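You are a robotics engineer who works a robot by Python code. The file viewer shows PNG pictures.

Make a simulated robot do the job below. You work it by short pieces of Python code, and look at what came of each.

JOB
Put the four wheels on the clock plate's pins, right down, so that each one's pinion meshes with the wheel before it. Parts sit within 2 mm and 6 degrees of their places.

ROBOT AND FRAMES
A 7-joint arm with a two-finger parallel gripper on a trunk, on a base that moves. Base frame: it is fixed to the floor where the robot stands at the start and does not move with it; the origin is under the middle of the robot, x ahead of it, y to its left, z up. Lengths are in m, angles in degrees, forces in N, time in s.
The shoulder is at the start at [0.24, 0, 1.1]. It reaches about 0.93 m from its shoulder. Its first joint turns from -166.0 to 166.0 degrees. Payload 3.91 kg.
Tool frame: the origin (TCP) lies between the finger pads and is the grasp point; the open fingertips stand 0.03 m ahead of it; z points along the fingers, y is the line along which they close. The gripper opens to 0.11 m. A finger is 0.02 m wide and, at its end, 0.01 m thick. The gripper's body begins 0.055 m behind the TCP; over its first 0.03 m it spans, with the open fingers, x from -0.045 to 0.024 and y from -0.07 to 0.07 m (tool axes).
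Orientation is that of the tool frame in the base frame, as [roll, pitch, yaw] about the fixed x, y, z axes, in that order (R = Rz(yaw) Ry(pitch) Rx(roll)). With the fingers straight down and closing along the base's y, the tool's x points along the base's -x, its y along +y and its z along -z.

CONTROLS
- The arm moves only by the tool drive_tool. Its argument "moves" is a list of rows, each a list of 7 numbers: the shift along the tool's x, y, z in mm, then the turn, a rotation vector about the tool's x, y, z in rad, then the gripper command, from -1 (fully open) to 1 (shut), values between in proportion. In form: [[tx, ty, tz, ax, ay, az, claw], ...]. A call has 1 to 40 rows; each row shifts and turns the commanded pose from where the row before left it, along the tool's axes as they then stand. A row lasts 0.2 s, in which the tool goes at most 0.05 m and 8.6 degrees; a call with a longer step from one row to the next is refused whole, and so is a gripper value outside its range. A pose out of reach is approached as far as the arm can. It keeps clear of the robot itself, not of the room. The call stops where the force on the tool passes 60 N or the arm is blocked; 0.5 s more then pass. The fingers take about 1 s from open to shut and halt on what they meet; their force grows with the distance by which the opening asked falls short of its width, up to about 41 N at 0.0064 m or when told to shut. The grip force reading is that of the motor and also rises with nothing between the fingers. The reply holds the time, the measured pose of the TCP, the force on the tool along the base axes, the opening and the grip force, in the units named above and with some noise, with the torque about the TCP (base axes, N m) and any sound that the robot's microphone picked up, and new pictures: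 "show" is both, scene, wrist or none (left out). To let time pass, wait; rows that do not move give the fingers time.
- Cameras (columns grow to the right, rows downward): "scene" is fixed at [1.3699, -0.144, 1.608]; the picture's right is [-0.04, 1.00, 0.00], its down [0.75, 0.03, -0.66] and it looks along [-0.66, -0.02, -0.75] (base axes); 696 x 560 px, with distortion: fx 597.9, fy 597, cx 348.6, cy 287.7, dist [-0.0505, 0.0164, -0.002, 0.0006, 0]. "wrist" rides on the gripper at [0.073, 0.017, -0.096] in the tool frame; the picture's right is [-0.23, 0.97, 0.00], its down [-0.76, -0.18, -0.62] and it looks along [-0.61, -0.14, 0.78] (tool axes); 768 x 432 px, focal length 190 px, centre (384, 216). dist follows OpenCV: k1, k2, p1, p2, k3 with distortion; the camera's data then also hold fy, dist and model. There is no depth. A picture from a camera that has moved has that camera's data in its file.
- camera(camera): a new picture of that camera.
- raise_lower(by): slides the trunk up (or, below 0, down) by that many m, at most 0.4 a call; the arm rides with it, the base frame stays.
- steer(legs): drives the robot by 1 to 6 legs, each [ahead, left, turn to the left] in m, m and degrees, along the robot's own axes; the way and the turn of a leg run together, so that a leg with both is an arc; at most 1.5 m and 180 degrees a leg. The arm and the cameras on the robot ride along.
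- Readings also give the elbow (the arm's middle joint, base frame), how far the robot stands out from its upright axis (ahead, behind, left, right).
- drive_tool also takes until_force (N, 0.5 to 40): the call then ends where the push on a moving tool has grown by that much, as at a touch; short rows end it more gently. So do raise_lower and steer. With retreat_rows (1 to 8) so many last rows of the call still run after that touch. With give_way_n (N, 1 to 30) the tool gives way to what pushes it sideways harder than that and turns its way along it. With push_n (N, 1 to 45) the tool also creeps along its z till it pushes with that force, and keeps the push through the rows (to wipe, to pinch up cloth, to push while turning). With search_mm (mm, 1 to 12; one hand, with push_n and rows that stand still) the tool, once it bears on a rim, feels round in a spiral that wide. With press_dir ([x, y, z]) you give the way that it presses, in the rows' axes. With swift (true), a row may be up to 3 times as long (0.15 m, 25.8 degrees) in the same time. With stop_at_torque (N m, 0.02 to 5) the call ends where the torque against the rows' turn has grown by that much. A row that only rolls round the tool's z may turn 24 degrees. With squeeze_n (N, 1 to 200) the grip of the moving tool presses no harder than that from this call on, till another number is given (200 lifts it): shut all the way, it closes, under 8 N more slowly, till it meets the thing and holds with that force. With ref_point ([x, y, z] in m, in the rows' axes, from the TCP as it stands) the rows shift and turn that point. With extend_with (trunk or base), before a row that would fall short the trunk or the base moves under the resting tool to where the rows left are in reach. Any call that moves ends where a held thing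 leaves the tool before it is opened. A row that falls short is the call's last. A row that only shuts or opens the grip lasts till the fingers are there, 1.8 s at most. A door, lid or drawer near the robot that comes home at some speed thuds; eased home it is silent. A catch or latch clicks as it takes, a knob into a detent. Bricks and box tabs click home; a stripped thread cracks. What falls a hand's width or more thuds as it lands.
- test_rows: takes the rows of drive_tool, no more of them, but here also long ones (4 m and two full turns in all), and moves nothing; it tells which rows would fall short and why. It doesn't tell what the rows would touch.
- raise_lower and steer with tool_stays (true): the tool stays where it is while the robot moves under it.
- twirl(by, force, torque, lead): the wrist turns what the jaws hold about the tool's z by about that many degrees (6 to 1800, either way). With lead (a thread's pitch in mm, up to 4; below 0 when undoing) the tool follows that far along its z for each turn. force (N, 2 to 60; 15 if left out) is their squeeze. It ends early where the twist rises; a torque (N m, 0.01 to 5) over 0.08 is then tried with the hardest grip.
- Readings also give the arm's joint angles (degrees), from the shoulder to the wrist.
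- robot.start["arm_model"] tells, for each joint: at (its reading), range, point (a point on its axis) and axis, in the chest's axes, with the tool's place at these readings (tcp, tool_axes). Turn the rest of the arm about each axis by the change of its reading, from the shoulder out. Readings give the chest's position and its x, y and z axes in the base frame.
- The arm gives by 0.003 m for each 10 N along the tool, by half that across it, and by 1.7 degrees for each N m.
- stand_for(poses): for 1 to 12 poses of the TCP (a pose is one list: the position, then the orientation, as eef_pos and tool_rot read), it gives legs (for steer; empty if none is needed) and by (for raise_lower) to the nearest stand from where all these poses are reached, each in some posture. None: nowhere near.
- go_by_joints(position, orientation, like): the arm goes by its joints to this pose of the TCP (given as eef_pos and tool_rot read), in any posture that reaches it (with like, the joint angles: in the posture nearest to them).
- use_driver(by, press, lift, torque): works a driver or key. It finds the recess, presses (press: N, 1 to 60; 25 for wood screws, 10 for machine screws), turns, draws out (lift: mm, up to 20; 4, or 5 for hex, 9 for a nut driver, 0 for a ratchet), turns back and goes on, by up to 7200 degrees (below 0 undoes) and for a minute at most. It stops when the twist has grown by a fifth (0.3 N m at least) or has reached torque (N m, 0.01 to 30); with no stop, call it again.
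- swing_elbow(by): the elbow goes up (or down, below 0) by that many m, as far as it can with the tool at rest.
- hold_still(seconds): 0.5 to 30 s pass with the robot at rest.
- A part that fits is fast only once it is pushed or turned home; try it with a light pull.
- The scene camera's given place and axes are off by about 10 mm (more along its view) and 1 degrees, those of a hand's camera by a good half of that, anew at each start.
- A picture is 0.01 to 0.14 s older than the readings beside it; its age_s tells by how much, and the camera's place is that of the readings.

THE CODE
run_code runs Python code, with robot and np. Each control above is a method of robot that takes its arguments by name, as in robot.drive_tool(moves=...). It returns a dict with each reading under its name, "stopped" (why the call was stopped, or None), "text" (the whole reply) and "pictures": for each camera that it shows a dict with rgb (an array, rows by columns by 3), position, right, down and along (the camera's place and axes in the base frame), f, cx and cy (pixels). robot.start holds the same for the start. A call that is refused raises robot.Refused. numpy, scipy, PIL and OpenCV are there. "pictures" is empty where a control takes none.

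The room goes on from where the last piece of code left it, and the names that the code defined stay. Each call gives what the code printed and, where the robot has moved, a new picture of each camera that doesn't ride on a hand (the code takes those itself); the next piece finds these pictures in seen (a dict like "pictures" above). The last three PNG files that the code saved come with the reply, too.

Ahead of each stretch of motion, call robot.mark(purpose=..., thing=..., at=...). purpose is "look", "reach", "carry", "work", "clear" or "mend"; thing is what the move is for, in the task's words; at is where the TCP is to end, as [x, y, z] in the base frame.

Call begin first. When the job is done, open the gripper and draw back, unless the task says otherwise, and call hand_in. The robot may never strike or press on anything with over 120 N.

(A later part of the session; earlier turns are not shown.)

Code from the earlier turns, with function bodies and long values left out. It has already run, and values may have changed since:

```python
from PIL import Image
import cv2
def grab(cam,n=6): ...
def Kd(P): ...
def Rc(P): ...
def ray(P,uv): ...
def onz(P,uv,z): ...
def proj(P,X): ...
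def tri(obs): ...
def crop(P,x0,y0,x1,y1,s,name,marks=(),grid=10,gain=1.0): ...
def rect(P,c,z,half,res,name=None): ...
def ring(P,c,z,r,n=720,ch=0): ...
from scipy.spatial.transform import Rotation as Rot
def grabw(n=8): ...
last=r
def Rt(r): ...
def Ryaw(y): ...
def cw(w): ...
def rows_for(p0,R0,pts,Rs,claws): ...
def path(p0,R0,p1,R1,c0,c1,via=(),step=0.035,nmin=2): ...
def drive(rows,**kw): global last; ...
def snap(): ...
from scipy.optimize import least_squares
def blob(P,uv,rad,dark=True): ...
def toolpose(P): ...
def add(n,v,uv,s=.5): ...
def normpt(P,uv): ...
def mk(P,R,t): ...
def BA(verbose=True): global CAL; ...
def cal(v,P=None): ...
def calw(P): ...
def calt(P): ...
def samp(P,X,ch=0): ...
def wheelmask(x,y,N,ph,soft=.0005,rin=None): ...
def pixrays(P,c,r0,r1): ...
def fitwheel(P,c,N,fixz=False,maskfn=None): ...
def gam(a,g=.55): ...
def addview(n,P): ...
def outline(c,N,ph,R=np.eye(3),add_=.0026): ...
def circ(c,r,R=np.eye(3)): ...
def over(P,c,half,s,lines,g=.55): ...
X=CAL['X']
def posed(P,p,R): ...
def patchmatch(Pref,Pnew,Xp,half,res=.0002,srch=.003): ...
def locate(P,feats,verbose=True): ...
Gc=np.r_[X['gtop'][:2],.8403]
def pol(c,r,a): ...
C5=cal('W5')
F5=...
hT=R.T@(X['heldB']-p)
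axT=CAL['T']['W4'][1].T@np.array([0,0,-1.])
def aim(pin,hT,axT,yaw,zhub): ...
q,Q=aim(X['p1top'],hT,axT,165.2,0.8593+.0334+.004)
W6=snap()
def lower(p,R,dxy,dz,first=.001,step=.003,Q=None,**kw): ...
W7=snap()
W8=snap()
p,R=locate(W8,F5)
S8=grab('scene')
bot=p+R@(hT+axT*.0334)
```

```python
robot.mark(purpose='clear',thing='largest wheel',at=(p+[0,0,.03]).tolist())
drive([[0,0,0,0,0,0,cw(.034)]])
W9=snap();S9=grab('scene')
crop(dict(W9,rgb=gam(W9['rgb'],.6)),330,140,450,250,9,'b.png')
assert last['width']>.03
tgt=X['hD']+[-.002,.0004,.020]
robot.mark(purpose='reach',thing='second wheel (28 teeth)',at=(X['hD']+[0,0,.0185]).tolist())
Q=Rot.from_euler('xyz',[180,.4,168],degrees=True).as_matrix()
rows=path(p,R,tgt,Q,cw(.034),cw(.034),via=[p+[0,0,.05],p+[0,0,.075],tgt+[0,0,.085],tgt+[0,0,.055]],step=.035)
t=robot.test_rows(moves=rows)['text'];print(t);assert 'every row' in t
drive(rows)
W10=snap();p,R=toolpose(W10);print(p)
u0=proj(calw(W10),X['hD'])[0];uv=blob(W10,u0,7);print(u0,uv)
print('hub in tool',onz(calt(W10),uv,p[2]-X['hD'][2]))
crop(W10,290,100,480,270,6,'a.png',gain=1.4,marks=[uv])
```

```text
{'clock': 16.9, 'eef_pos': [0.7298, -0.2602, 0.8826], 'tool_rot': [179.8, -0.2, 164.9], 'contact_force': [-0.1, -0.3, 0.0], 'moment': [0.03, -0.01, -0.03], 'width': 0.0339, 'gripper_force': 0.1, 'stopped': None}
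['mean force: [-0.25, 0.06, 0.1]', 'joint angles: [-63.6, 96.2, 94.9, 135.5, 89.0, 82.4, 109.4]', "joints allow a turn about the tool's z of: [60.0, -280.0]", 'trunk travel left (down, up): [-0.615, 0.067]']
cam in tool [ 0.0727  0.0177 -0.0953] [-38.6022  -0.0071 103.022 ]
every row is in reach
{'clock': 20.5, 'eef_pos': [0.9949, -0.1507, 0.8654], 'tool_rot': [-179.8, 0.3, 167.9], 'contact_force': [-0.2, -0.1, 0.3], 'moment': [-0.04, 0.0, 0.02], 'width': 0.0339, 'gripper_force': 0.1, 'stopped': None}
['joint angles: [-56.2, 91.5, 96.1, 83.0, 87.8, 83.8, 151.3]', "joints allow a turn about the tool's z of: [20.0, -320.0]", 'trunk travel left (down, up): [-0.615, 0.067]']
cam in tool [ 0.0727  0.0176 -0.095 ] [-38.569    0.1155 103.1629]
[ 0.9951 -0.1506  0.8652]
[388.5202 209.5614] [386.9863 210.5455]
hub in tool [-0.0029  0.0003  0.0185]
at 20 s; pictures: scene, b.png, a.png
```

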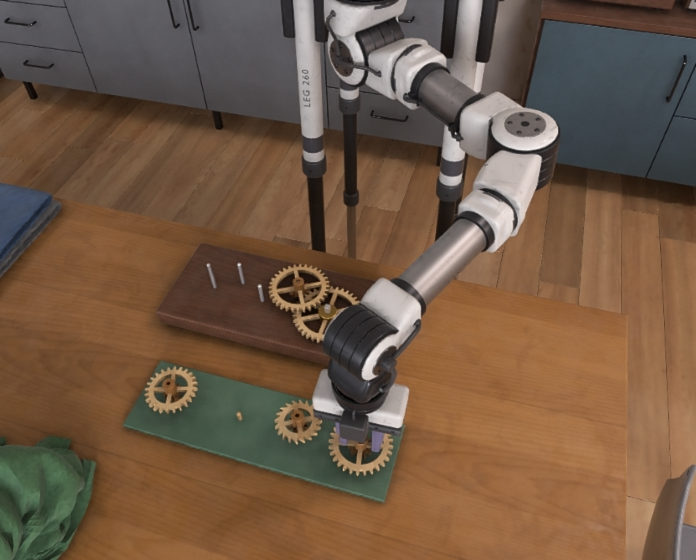

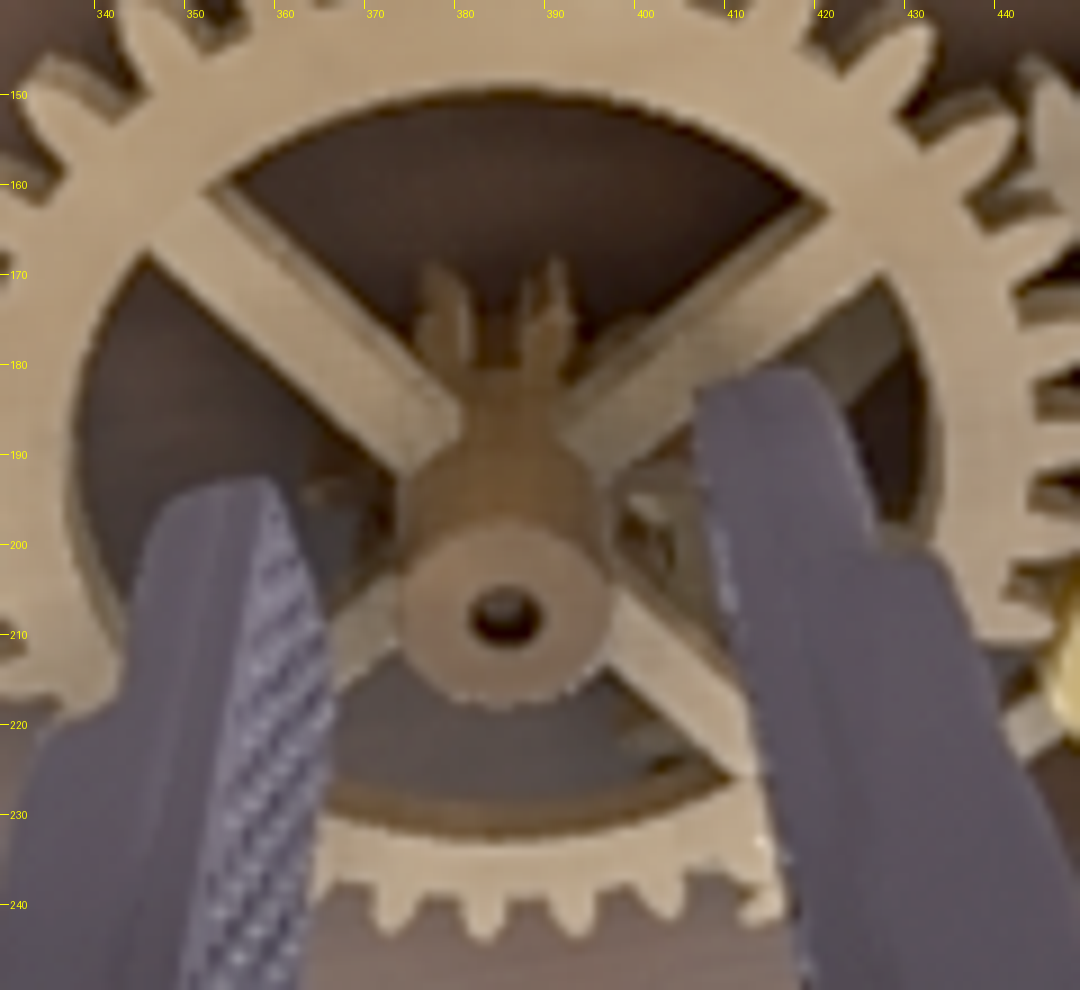

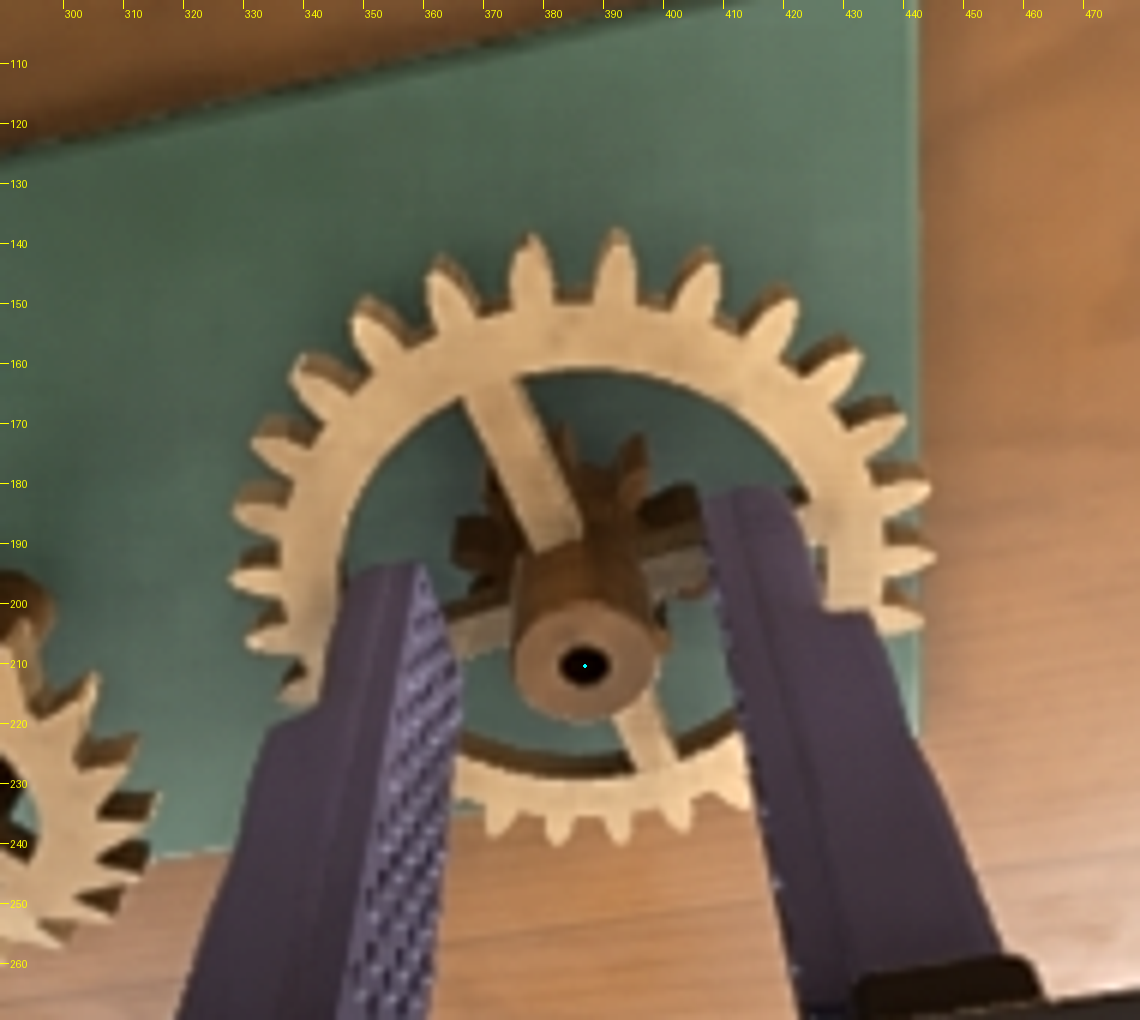

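```python
S10=grab('scene')
hD=onz(calw(W10),uv,X['hD'][2]);print(hD)
def pinviews(k,views,N,phs,name):
    rows_=[]
    for ph in phs:
        rows_.append(np.hstack([over(P,h-[0,0,.022],hf,s,[] if ph is None else [(outline(h-[0,0,.021],N,ph,add_=.0024),'cyan'),(outline(h-[0,0,.030],N,ph,add_=.0024),'yellow')],g=.5) for P,h,hf,s in views]))
    Image.fromarray(np.vstack(rows_)).save(name)
pinviews('D',[(calw(W10),hD,30,8),(cal('W2'),X['hD'],30,8),(cal('S'),X['hD'],20,12)],10,[20,None],'a.png')
for u in [(383.2,169.5),(395.8,171.3)]:
    d=onz(calw(W10),u,hD[2]-.030)-hD;print(np.degrees(np.arctan2(d[1],d[0]))%36,np.hypot(*d[:2]))
Bc=np.r_[X['p1top'][:2],.849]
print(fitwheel(cal('S',S10),Bc,32,fixz=True),fitwheel(calw(W9),Bc,32,fixz=True))
print(fitwheel(calw(W10),hD-[0,0,.0142],28,fixz=True))
crop(dict(S10,rgb=gam(S10['rgb'],.7)),250,250,350,330,11,'b.png')
```

```text
[ 0.9981 -0.151   0.8466]
18.727332461858424 0.01784576474920278
21.908513172524692 0.017709758979954075
(array([ 0.731 , -0.2597,  0.849 ]), np.float64(3.043370889050691), np.float64(0.2595100959546595)) (array([ 0.7307, -0.2603,  0.849 ]), np.float64(3.1772867767080317), np.float64(0.2761067311072981))
(array([ 0.9979, -0.1508,  0.8324]), np.float64(8.589975742795186), np.float64(0.31360558892728757))
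at 20 s; pictures: a.png, b.png
```

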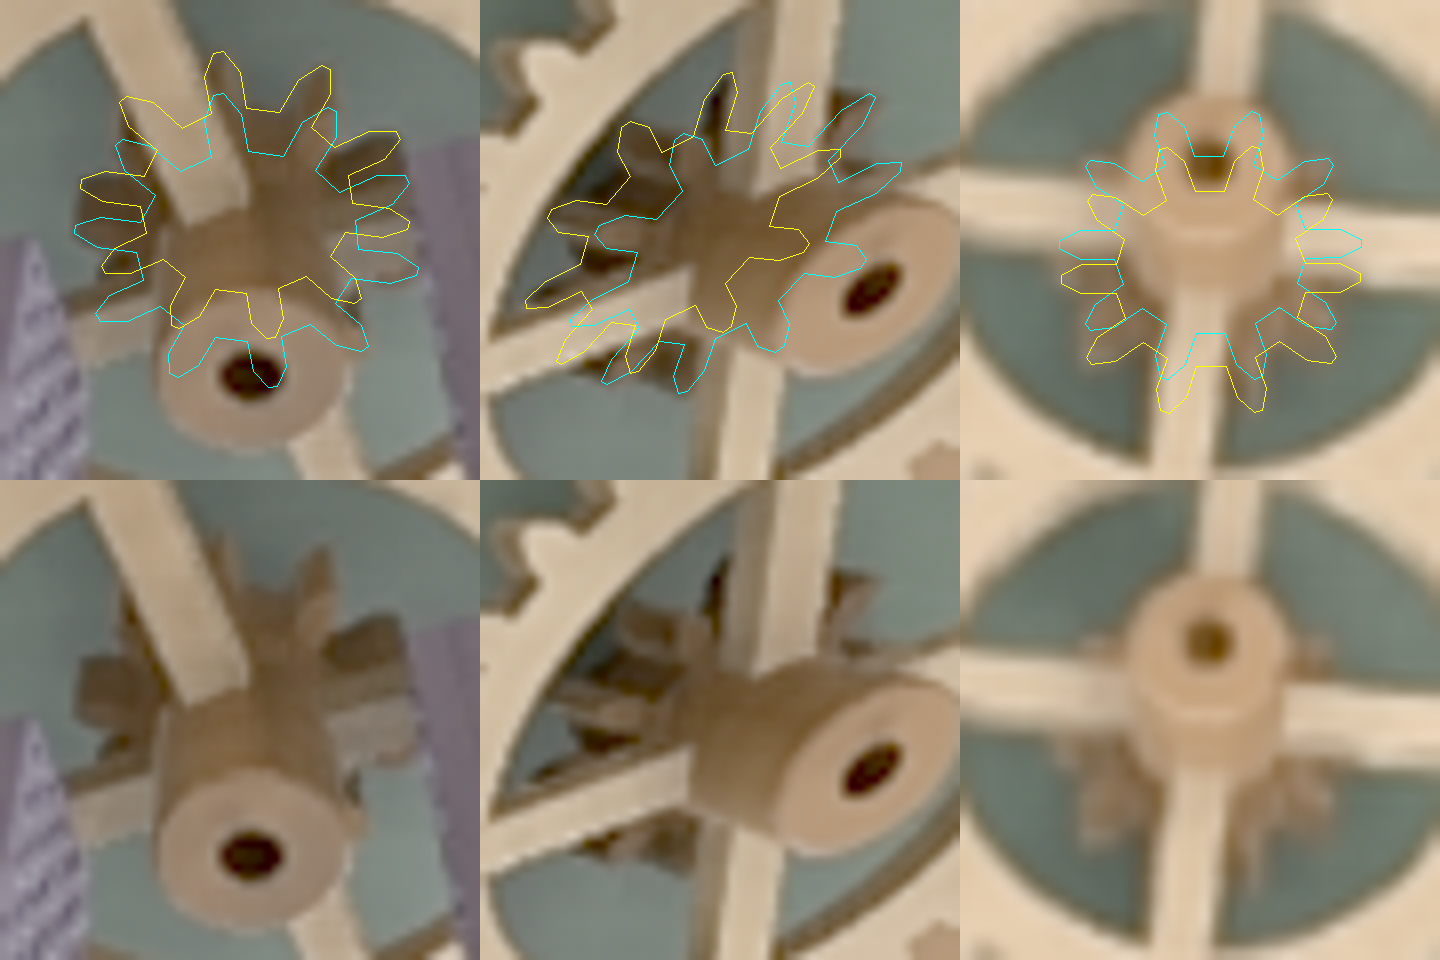

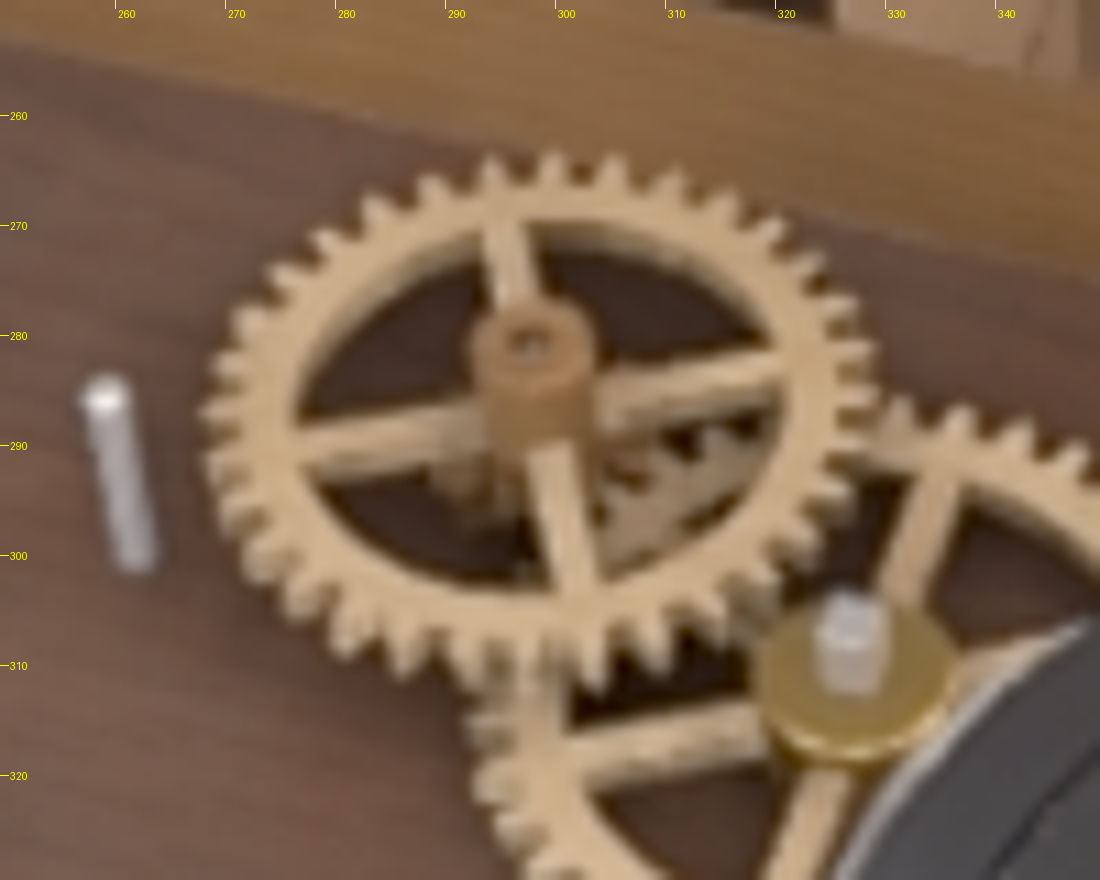

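```python
drive([[-2.6,0.3,0,0,0,0,cw(.028)],[0,0,0,0,0,0,1]],squeeze_n=32)
W11=snap();p,R=toolpose(W11);print(p)
uv=blob(W11,(385.6,208.3),7);print(uv)
hT=onz(calt(W11),uv,p[2]-X['hD'][2]);axT=R.T@np.array([0,0,-1.]);print('hub in tool',hT,axT)
print(fitwheel(calw(W11),hD-[0,0,.0142],28,fixz=True))
def trace(p,R,rows):
    o=[]
    for r_ in rows:
        p=p+R@np.array(r_[:3])/1000;R=R@Rot.from_rotvec(r_[3:6]).as_matrix();o.append(p)
    return np.array(o)
q,Q=aim(X['p2top'],hT,axT,165.8,X['p2top'][2]+.041+.008)
rows=path(p,R,q,Q,1,1,via=[p+[0,0,.05],p+[0,0,.09],p+[0,0,.125],q+[0,0,.045]],step=.03)
print(trace(p,R,rows)-p);print(robot.test_rows(moves=rows)['text'])
crop(W11,290,100,480,270,5,'a.png',gain=1.4,marks=[uv])
```

```text
{'clock': 21.8, 'eef_pos': [0.9982, -0.1504, 0.8648], 'tool_rot': [-179.8, 0.3, 167.9], 'contact_force': [-0.1, 0.2, -0.4], 'moment': [0.0, -0.01, -0.02], 'width': 0.0167, 'gripper_force': 28.8, 'stopped': None}
['joint angles: [-55.7, 91.5, 96.1, 82.3, 87.8, 83.9, 151.6]', "joints allow a turn about the tool's z of: [20.0, -320.0]", 'trunk travel left (down, up): [-0.615, 0.067]']
cam in tool [ 0.0732  0.0173 -0.095 ] [-38.5155   0.1485 103.2007]
[ 0.9981 -0.1504  0.8646]
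[385.3514 207.5107]
hub in tool [ 0.0004 -0.0001  0.0179] [0.005  0.0021 1.    ]
(array([ 0.9977, -0.1503,  0.8324]), np.float64(7.890847130171691), np.float64(0.25812271230873224))
[[-0.     -0.      0.0028]
 [-0.     -0.      0.0107]
 [-0.0001 -0.0001  0.0231]
 [-0.0009 -0.0006  0.0396]
 [-0.0047 -0.0032  0.0589]
 [-0.0158 -0.0107  0.0771]
 [-0.0335 -0.0228  0.0898]
 [-0.0546 -0.0371  0.0977]
 [-0.0773 -0.0526  0.1024]
 [-0.1008 -0.0685  0.1049]
 [-0.1243 -0.0845  0.1056]
 [-0.1474 -0.1002  0.105 ]
 [-0.1695 -0.1152  0.1032]
 [-0.19   -0.1292  0.1004]
 [-0.2086 -0.1418  0.0966]
 [-0.2246 -0.1526  0.0919]
 [-0.2374 -0.1613  0.0863]
 [-0.2462 -0.1673  0.0799]
 [-0.2501 -0.1699  0.0736]
 [-0.2504 -0.1702  0.0709]]
every row is in reach
at 22 s; pictures: scene, a.png
```

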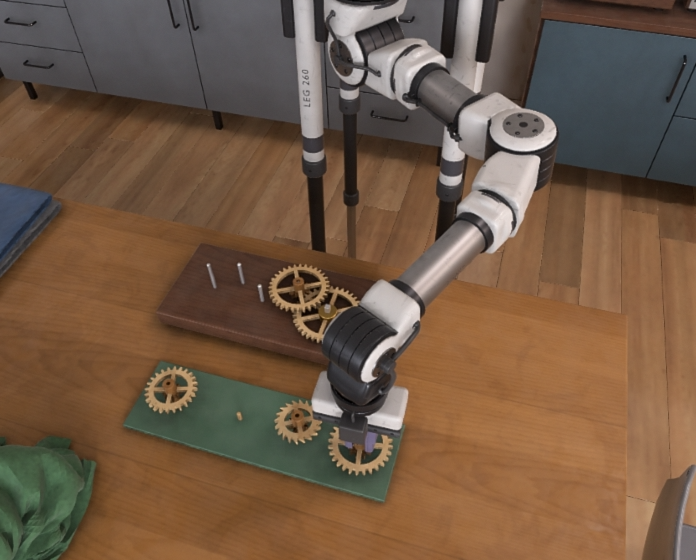

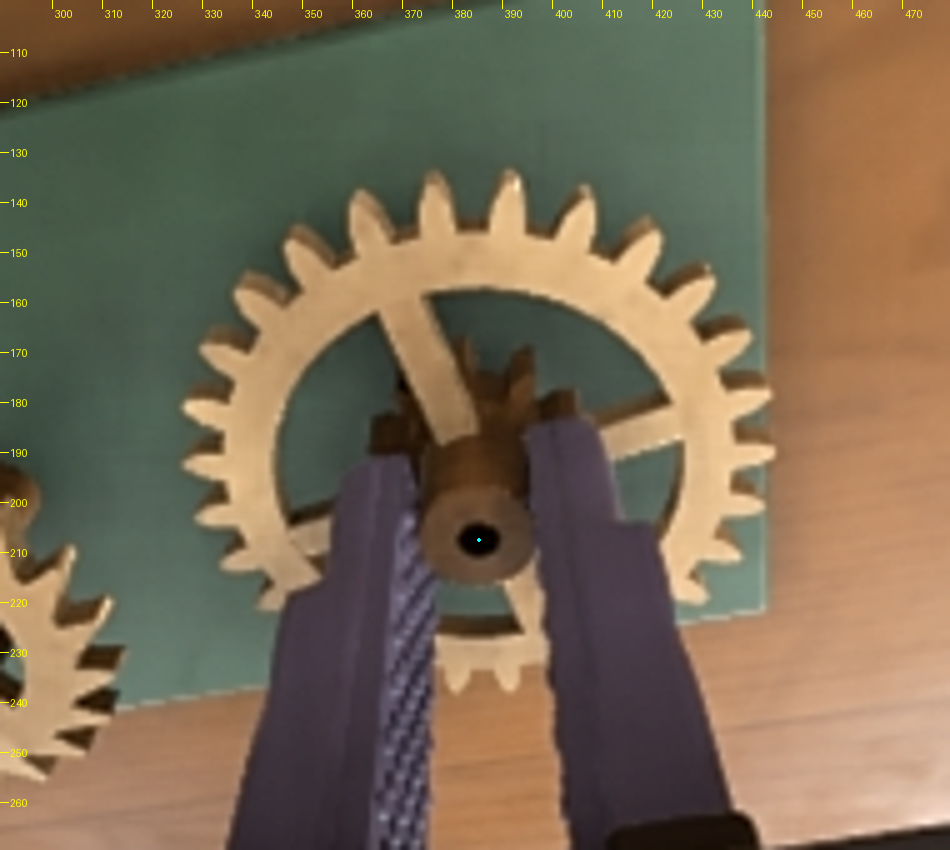

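```python
q,Q=aim(X['p2top'],hT,axT,166.4,X['p2top'][2]+.041+.009)
robot.mark(purpose='carry',thing='second wheel (28 teeth)',at=[float(q[0]),float(q[1]),0.8905])
drive(path(p,R,q,Q,1,1,via=[p+[0,0,.05],p+[0,0,.09],p+[0,0,.125],q+[0,0,.045]],step=.03))
W12=snap();S12=grab('scene')
p,R=locate(W12,F5);print(p,blob(W12,uv,7))
bot=p+R@(hT+axT*.041);print('pin-bottom',X['p2top']-bot,'axis',R@axT)
C=posed(W12,p,R)
Image.fromarray(over(C,bot,75,8,[(circ(X['p2b'],.003),'cyan'),(circ(X['p3b'],.003),'cyan'),(circ(X['p3top'],.003),'cyan'),(circ(np.r_[X['p1top'][:2],.8632],.009),'cyan')],g=.6)).save('a.png')
Image.fromarray(over(cal('S',S12),bot,50,10,[(circ(p+R@hT,.009),'cyan'),(circ(bot,.006),'cyan')],g=.7)).save('b.png')
```

```text
{'clock': 26.1, 'eef_pos': [0.7468, -0.3191, 0.935], 'tool_rot': [-179.7, 0.5, 166.4], 'contact_force': [-0.5, -0.8, 0.6], 'moment': [0.01, 0.0, -0.01], 'width': 0.0167, 'gripper_force': 27.9, 'stopped': None}
['joint angles: [-53.8, 101.3, 88.4, 128.7, 80.6, 83.7, 104.7]', "joints allow a turn about the tool's z of: [60.0, -280.0]", 'trunk travel left (down, up): [-0.615, 0.067]']
cam in tool [ 0.0728  0.0167 -0.0951] [-38.4595  -0.0446 103.082 ]
locate 8 of 10 shift [0.03 0.62 0.61] [ 0.01 -0.   -0.01] res [-0.   0.1 -0.   0.  -0.   0.3  0.2  0.4  0.1 -0.7  0.  -0.  -0.   0.   0.  -0.2]
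[ 0.7468 -0.3188  0.9354] [385.3004 207.4813]
pin-bottom [ 0.0007 -0.0015 -0.0079] axis [ 0.0018 -0.0036 -1.    ]
at 26 s; pictures: scene, a.png, b.png
```

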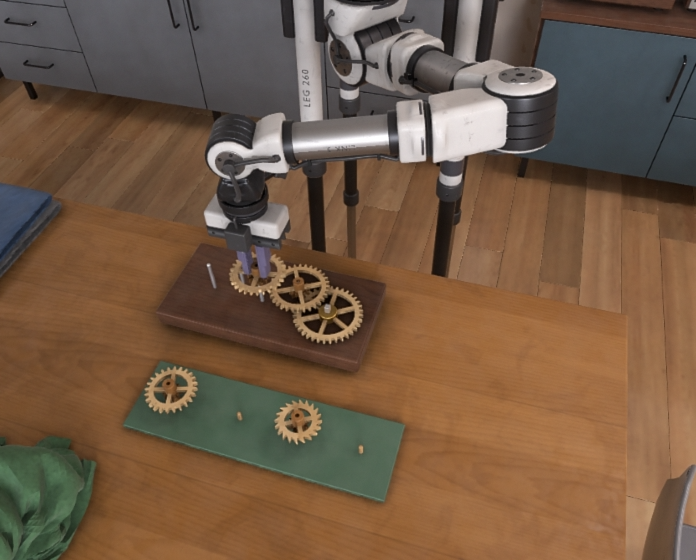

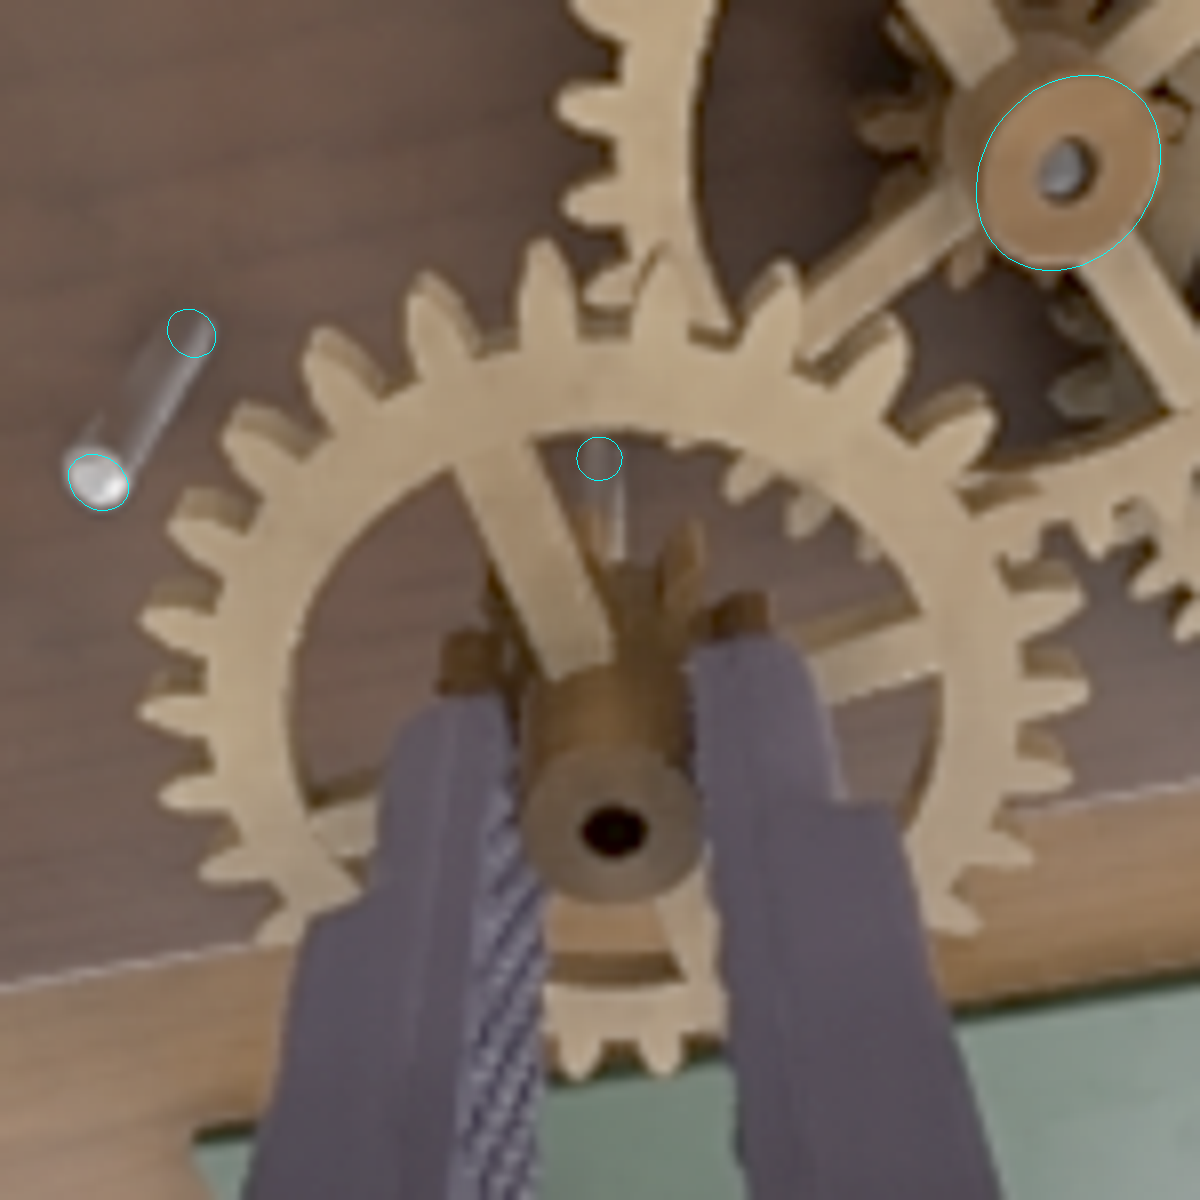

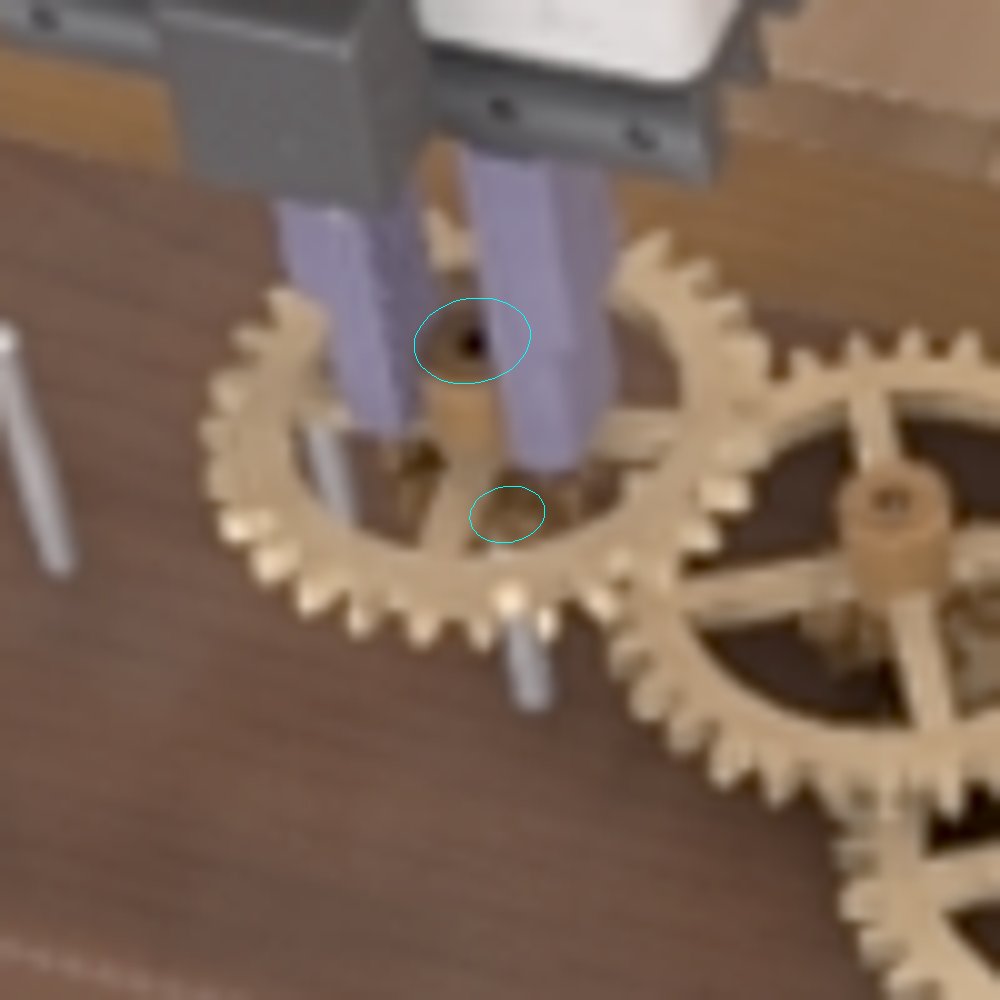

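```python
C12=posed(W12,p,R)
hBp=np.r_[X['p1top'][:2],.8632]
F12=[(C12,X['gtop'],.005),(C12,X['p3top'],.005),(C12,X['p4top'],.005),(C12,X['cNL'],.012),(C12,X['cFL'],.012),(C12,hBp,.008)]+[(C12,pol(Bc,.042,a),.011) for a in (150,190,230)]
q,Q=aim(X['p2top'],hT,axT,166.4,X['p2top'][2]+.041+.003)
drive(path(p,R,q,Q,1,1,step=.006))
W13=snap();p,R=locate(W13,F12)
bot=p+R@(hT+axT*.041);d=X['p2top']-bot;print('pin-bottom',d,'axis',R@axT)
if np.hypot(*d[:2])<.0015:
    lower(p,R,d[:2],bot[2]-.8313+.002,first=.0005,until_force=7)
    W14=snap();p,R=locate(W14,F12);S14=grab('scene')
    bot=p+R@(hT+axT*.041);print('pinbase-bottom',X['p2b']-bot,'axis',R@axT,blob(W14,uv,7))
    crop(W14,270,70,540,280,5,'a.png',gain=1.4)
```

```text
{'clock': 26.9, 'eef_pos': [0.749, -0.3211, 0.9325], 'tool_rot': [179.9, 0.2, 166.5], 'contact_force': [-0.5, 0.3, 0.8], 'moment': [0.01, 0.0, -0.03], 'width': 0.0167, 'gripper_force': 27.5, 'stopped': None}
['joint angles: [-53.1, 101.2, 89.1, 128.1, 80.9, 83.8, 104.7]', "joints allow a turn about the tool's z of: [60.0, -280.0]", 'trunk travel left (down, up): [-0.615, 0.067]']
cam in tool [ 0.0722  0.0179 -0.095 ] [-38.5896   0.0573 103.1697]
locate 9 of 9 shift [ 0.09  0.61 -0.49] [ 0.03 -0.02 -0.01] res [-0.   0.   0.2 -0.   0.  -0.1 -0.   0.   0.1 -0.1  0.1  0.1 -0.1 -0.1 -0.1  0.  -0.1  0. ]
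pin-bottom [-0.0019 -0.0005 -0.0043] axis [ 0.     0.005 -1.   ]
at 27 s; pictures: scene
```

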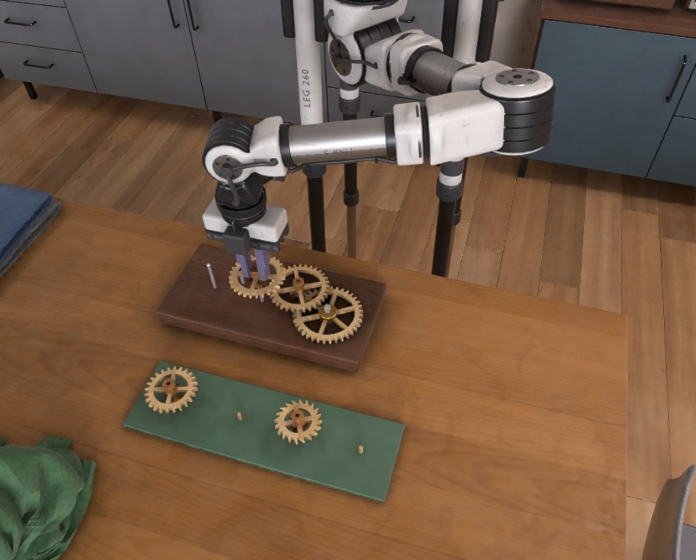

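```python
drive(rows_for(p,R,[p+[d[0]*.85,d[1]*.85,-.002]],[R],[1]))
W13=snap();p,R=locate(W13,F12)
bot=p+R@(hT+axT*.041);d=X['p2top']-bot;print('pin-bottom',d,'axis',R@axT)
if np.hypot(*d[:2])<.0013:
    lower(p,R,d[:2]*.8,bot[2]-.8313+.002,first=.0005,until_force=7)
    W14=snap();p,R=locate(W14,F12);S14=grab('scene')
    bot=p+R@(hT+axT*.041);print('pinbase-bottom',X['p2b']-bot,'axis',R@axT,blob(W14,uv,7))
    crop(W14,270,70,540,280,5,'a.png',gain=1.4)
```

```text
{'clock': 27.3, 'eef_pos': [0.7475, -0.3209, 0.9305], 'tool_rot': [179.8, 0.2, 166.5], 'contact_force': [-0.1, 0.0, 0.2], 'moment': [0.02, 0.01, -0.02], 'width': 0.0167, 'gripper_force': 27.4, 'stopped': None}
['joint angles: [-52.9, 101.1, 89.4, 128.4, 81.2, 83.6, 104.2]', "joints allow a turn about the tool's z of: [60.0, -280.0]", 'trunk travel left (down, up): [-0.615, 0.067]']
cam in tool [ 0.0725  0.0164 -0.0943] [-38.6861  -0.0722 103.1626]
locate 9 of 9 shift [-0.05  0.28 -0.34] [ 0.02 -0.01 -0.02] res [-0.   0.1  0.1  0.1 -0.  -0.   0.  -0.   0.1 -0.1  0.2  0.1 -0.1 -0.  -0.  -0.  -0.1 -0.1]
pin-bottom [ 0.      0.0004 -0.0021] axis [ 0.0005  0.0052 -1.    ]
{'clock': 31.1, 'eef_pos': [0.7469, -0.3211, 0.8905], 'tool_rot': [179.7, 0.3, 166.4], 'contact_force': [-0.1, 3.7, 1.3], 'moment': [0.07, 0.01, 0.01], 'width': 0.0167, 'gripper_force': 27.9, 'stopped': "stopped in row 15: the force on the tool changed by as much as was asked; the commanded pose now lies on the row's line, as far along as the tool got"}
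['joint angles: [-52.0, 98.7, 94.9, 128.8, 86.6, 81.0, 103.2]', "joints allow a turn about the tool's z of: [60.0, -280.0]", 'trunk travel left (down, up): [-0.615, 0.067]', "stopped in row 15: the force on the tool changed by as much as was asked; the commanded pose now lies on the row's line, as far along as the tool got"]
cam in tool [ 0.0737  0.0167 -0.0953] [-38.5567  -0.0261 103.0657]
locate 9 of 9 shift [0.11 0.24 0.43] [ 0.01  0.02 -0.04] res [ 0.1  0.1  0.1  0.1  0.2 -0.1 -0.1 -0.  -0.1 -0.1  0.1  0.2 -0.1 -0.  -0.1 -0.1  0.   0.1]
pinbase-bottom [ 0.001   0.0001 -0.0006] axis [ 0.0014  0.0071 -1.    ] [385.3517 207.9566]
at 31 s; pictures: scene, a.png
```

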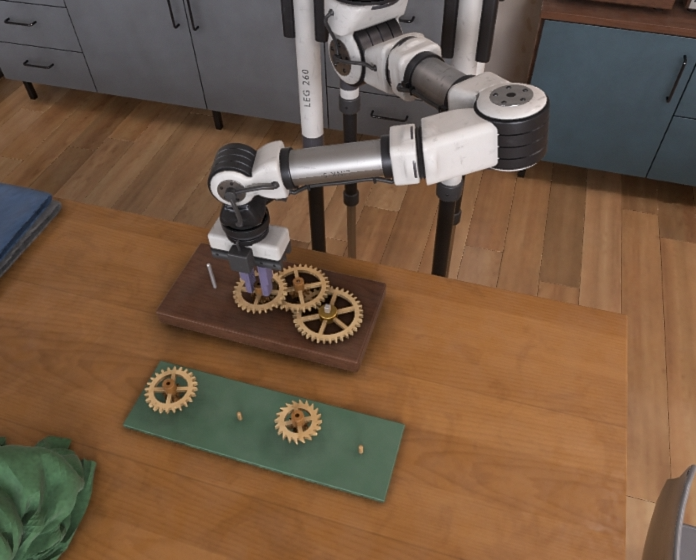

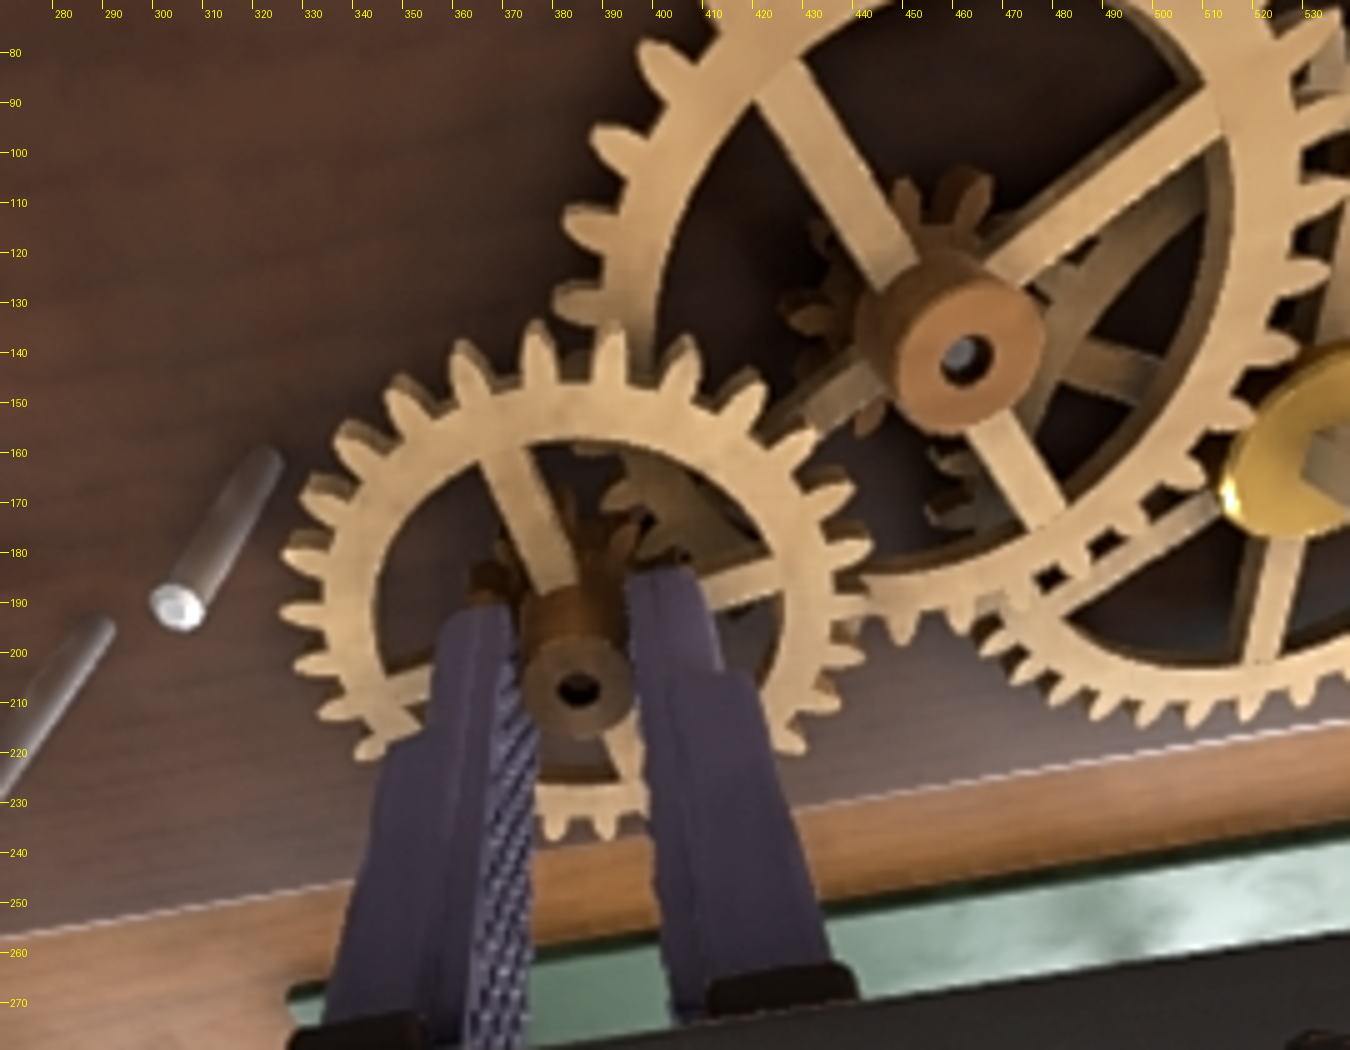

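```python
robot.mark(purpose='clear',thing='second wheel (28 teeth)',at=(p+[0,0,.03]).tolist())
drive([[0,0,0,0,0,0,cw(.034)]])
W15=snap();p,R=locate(W15,F12)
crop(dict(W15,rgb=gam(W15['rgb'],.6)),330,140,450,250,8,'b.png')
assert last['width']>.03
tgt=X['hA']+[0,0,.0205]
robot.mark(purpose='reach',thing='third wheel (24 teeth)',at=(X['hA']+[0,0,.0183]).tolist())
rows=path(p,R,tgt,Ryaw(164),cw(.034),cw(.034),via=[p+[0,0,.045],p+[0,0,.065],tgt+[0,0,.075],tgt+[0,0,.055]],step=.032)
t=robot.test_rows(moves=rows)['text'];print(t);assert 'every row' in t
drive(rows)
W16=snap();S16=grab('scene');p,R=toolpose(W16);print(p)
u0=proj(calw(W16),X['hA'])[0];uv=blob(W16,u0,7);print(u0,uv)
print('hub in tool',onz(calt(W16),uv,p[2]-X['hA'][2]))
hA=onz(calw(W16),uv,X['hA'][2]);print(hA)
crop(dict(W16,rgb=gam(W16['rgb'],.6)),320,130,450,250,8,'a.png',marks=[uv])
pinviews('A',[(calw(W16),hA,30,8),(cal('W3'),X['hA'],30,8),(cal('S'),X['hA'],20,12)],8,[20,None],'c.png')
Dc=np.r_[X['p2top'][:2],.858]
print(fitwheel(cal('S',S16),Dc,28,fixz=True),fitwheel(calw(W15),Dc,28,fixz=True))
print(fitwheel(calw(W16),hA-[0,0,.0142],24,fixz=True))
```

```text
{'clock': 31.9, 'eef_pos': [0.7459, -0.323, 0.8918], 'tool_rot': [-179.9, 0.5, 166.4], 'contact_force': [-0.5, -0.4, 0.3], 'moment': [-0.01, 0.0, -0.01], 'width': 0.0336, 'gripper_force': 0.0, 'stopped': None}
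['mean force: [0.13, 1.92, 0.54]', 'joint angles: [-52.2, 98.5, 94.8, 128.9, 86.7, 80.7, 103.3]', "joints allow a turn about the tool's z of: [60.0, -280.0]", 'trunk travel left (down, up): [-0.615, 0.067]']
cam in tool [ 0.0733  0.0183 -0.094 ] [-38.4914  -0.1885 103.131 ]
locate 9 of 9 shift [ 0.62  0.33 -0.2 ] [ 0.01  0.03 -0.03] res [-0.1  0.1  0.1  0.3  0.2 -0.2  0.  -0.1 -0.1 -0.1  0.2  0.1 -0.1 -0.1 -0.  -0.1 -0.   0.1]
every row is in reach
{'clock': 34.8, 'eef_pos': [0.9274, -0.4326, 0.8762], 'tool_rot': [179.7, -0.1, 164.2], 'contact_force': [-0.2, -0.5, -1.0], 'moment': [0.01, 0.02, -0.01], 'width': 0.0336, 'gripper_force': 0.1, 'stopped': None}
['joint angles: [-27.0, 94.0, 97.5, 82.5, 85.0, 83.4, 126.8]', "joints allow a turn about the tool's z of: [40.0, -300.0]", 'trunk travel left (down, up): [-0.615, 0.067]']
cam in tool [ 0.0718  0.0188 -0.0944] [-38.4776  -0.0221 103.2118]
[ 0.9281 -0.4321  0.8756]
[387.0682 203.3045] [383.8299 204.3086]
hub in tool [ 0.0027 -0.0007  0.0189]
[ 0.9253 -0.4319  0.8568]
(array([ 0.747 , -0.3205,  0.858 ]), np.float64(5.996081711508387), np.float64(0.34653296521529725)) (array([ 0.7457, -0.3212,  0.858 ]), np.float64(5.915061533846557), np.float64(0.26785711148669816))
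(array([ 0.9254, -0.4318,  0.8426]), np.float64(3.764585067595219), np.float64(0.3073252639209026))
at 35 s; pictures: scene, b.png, a.png, c.png
```

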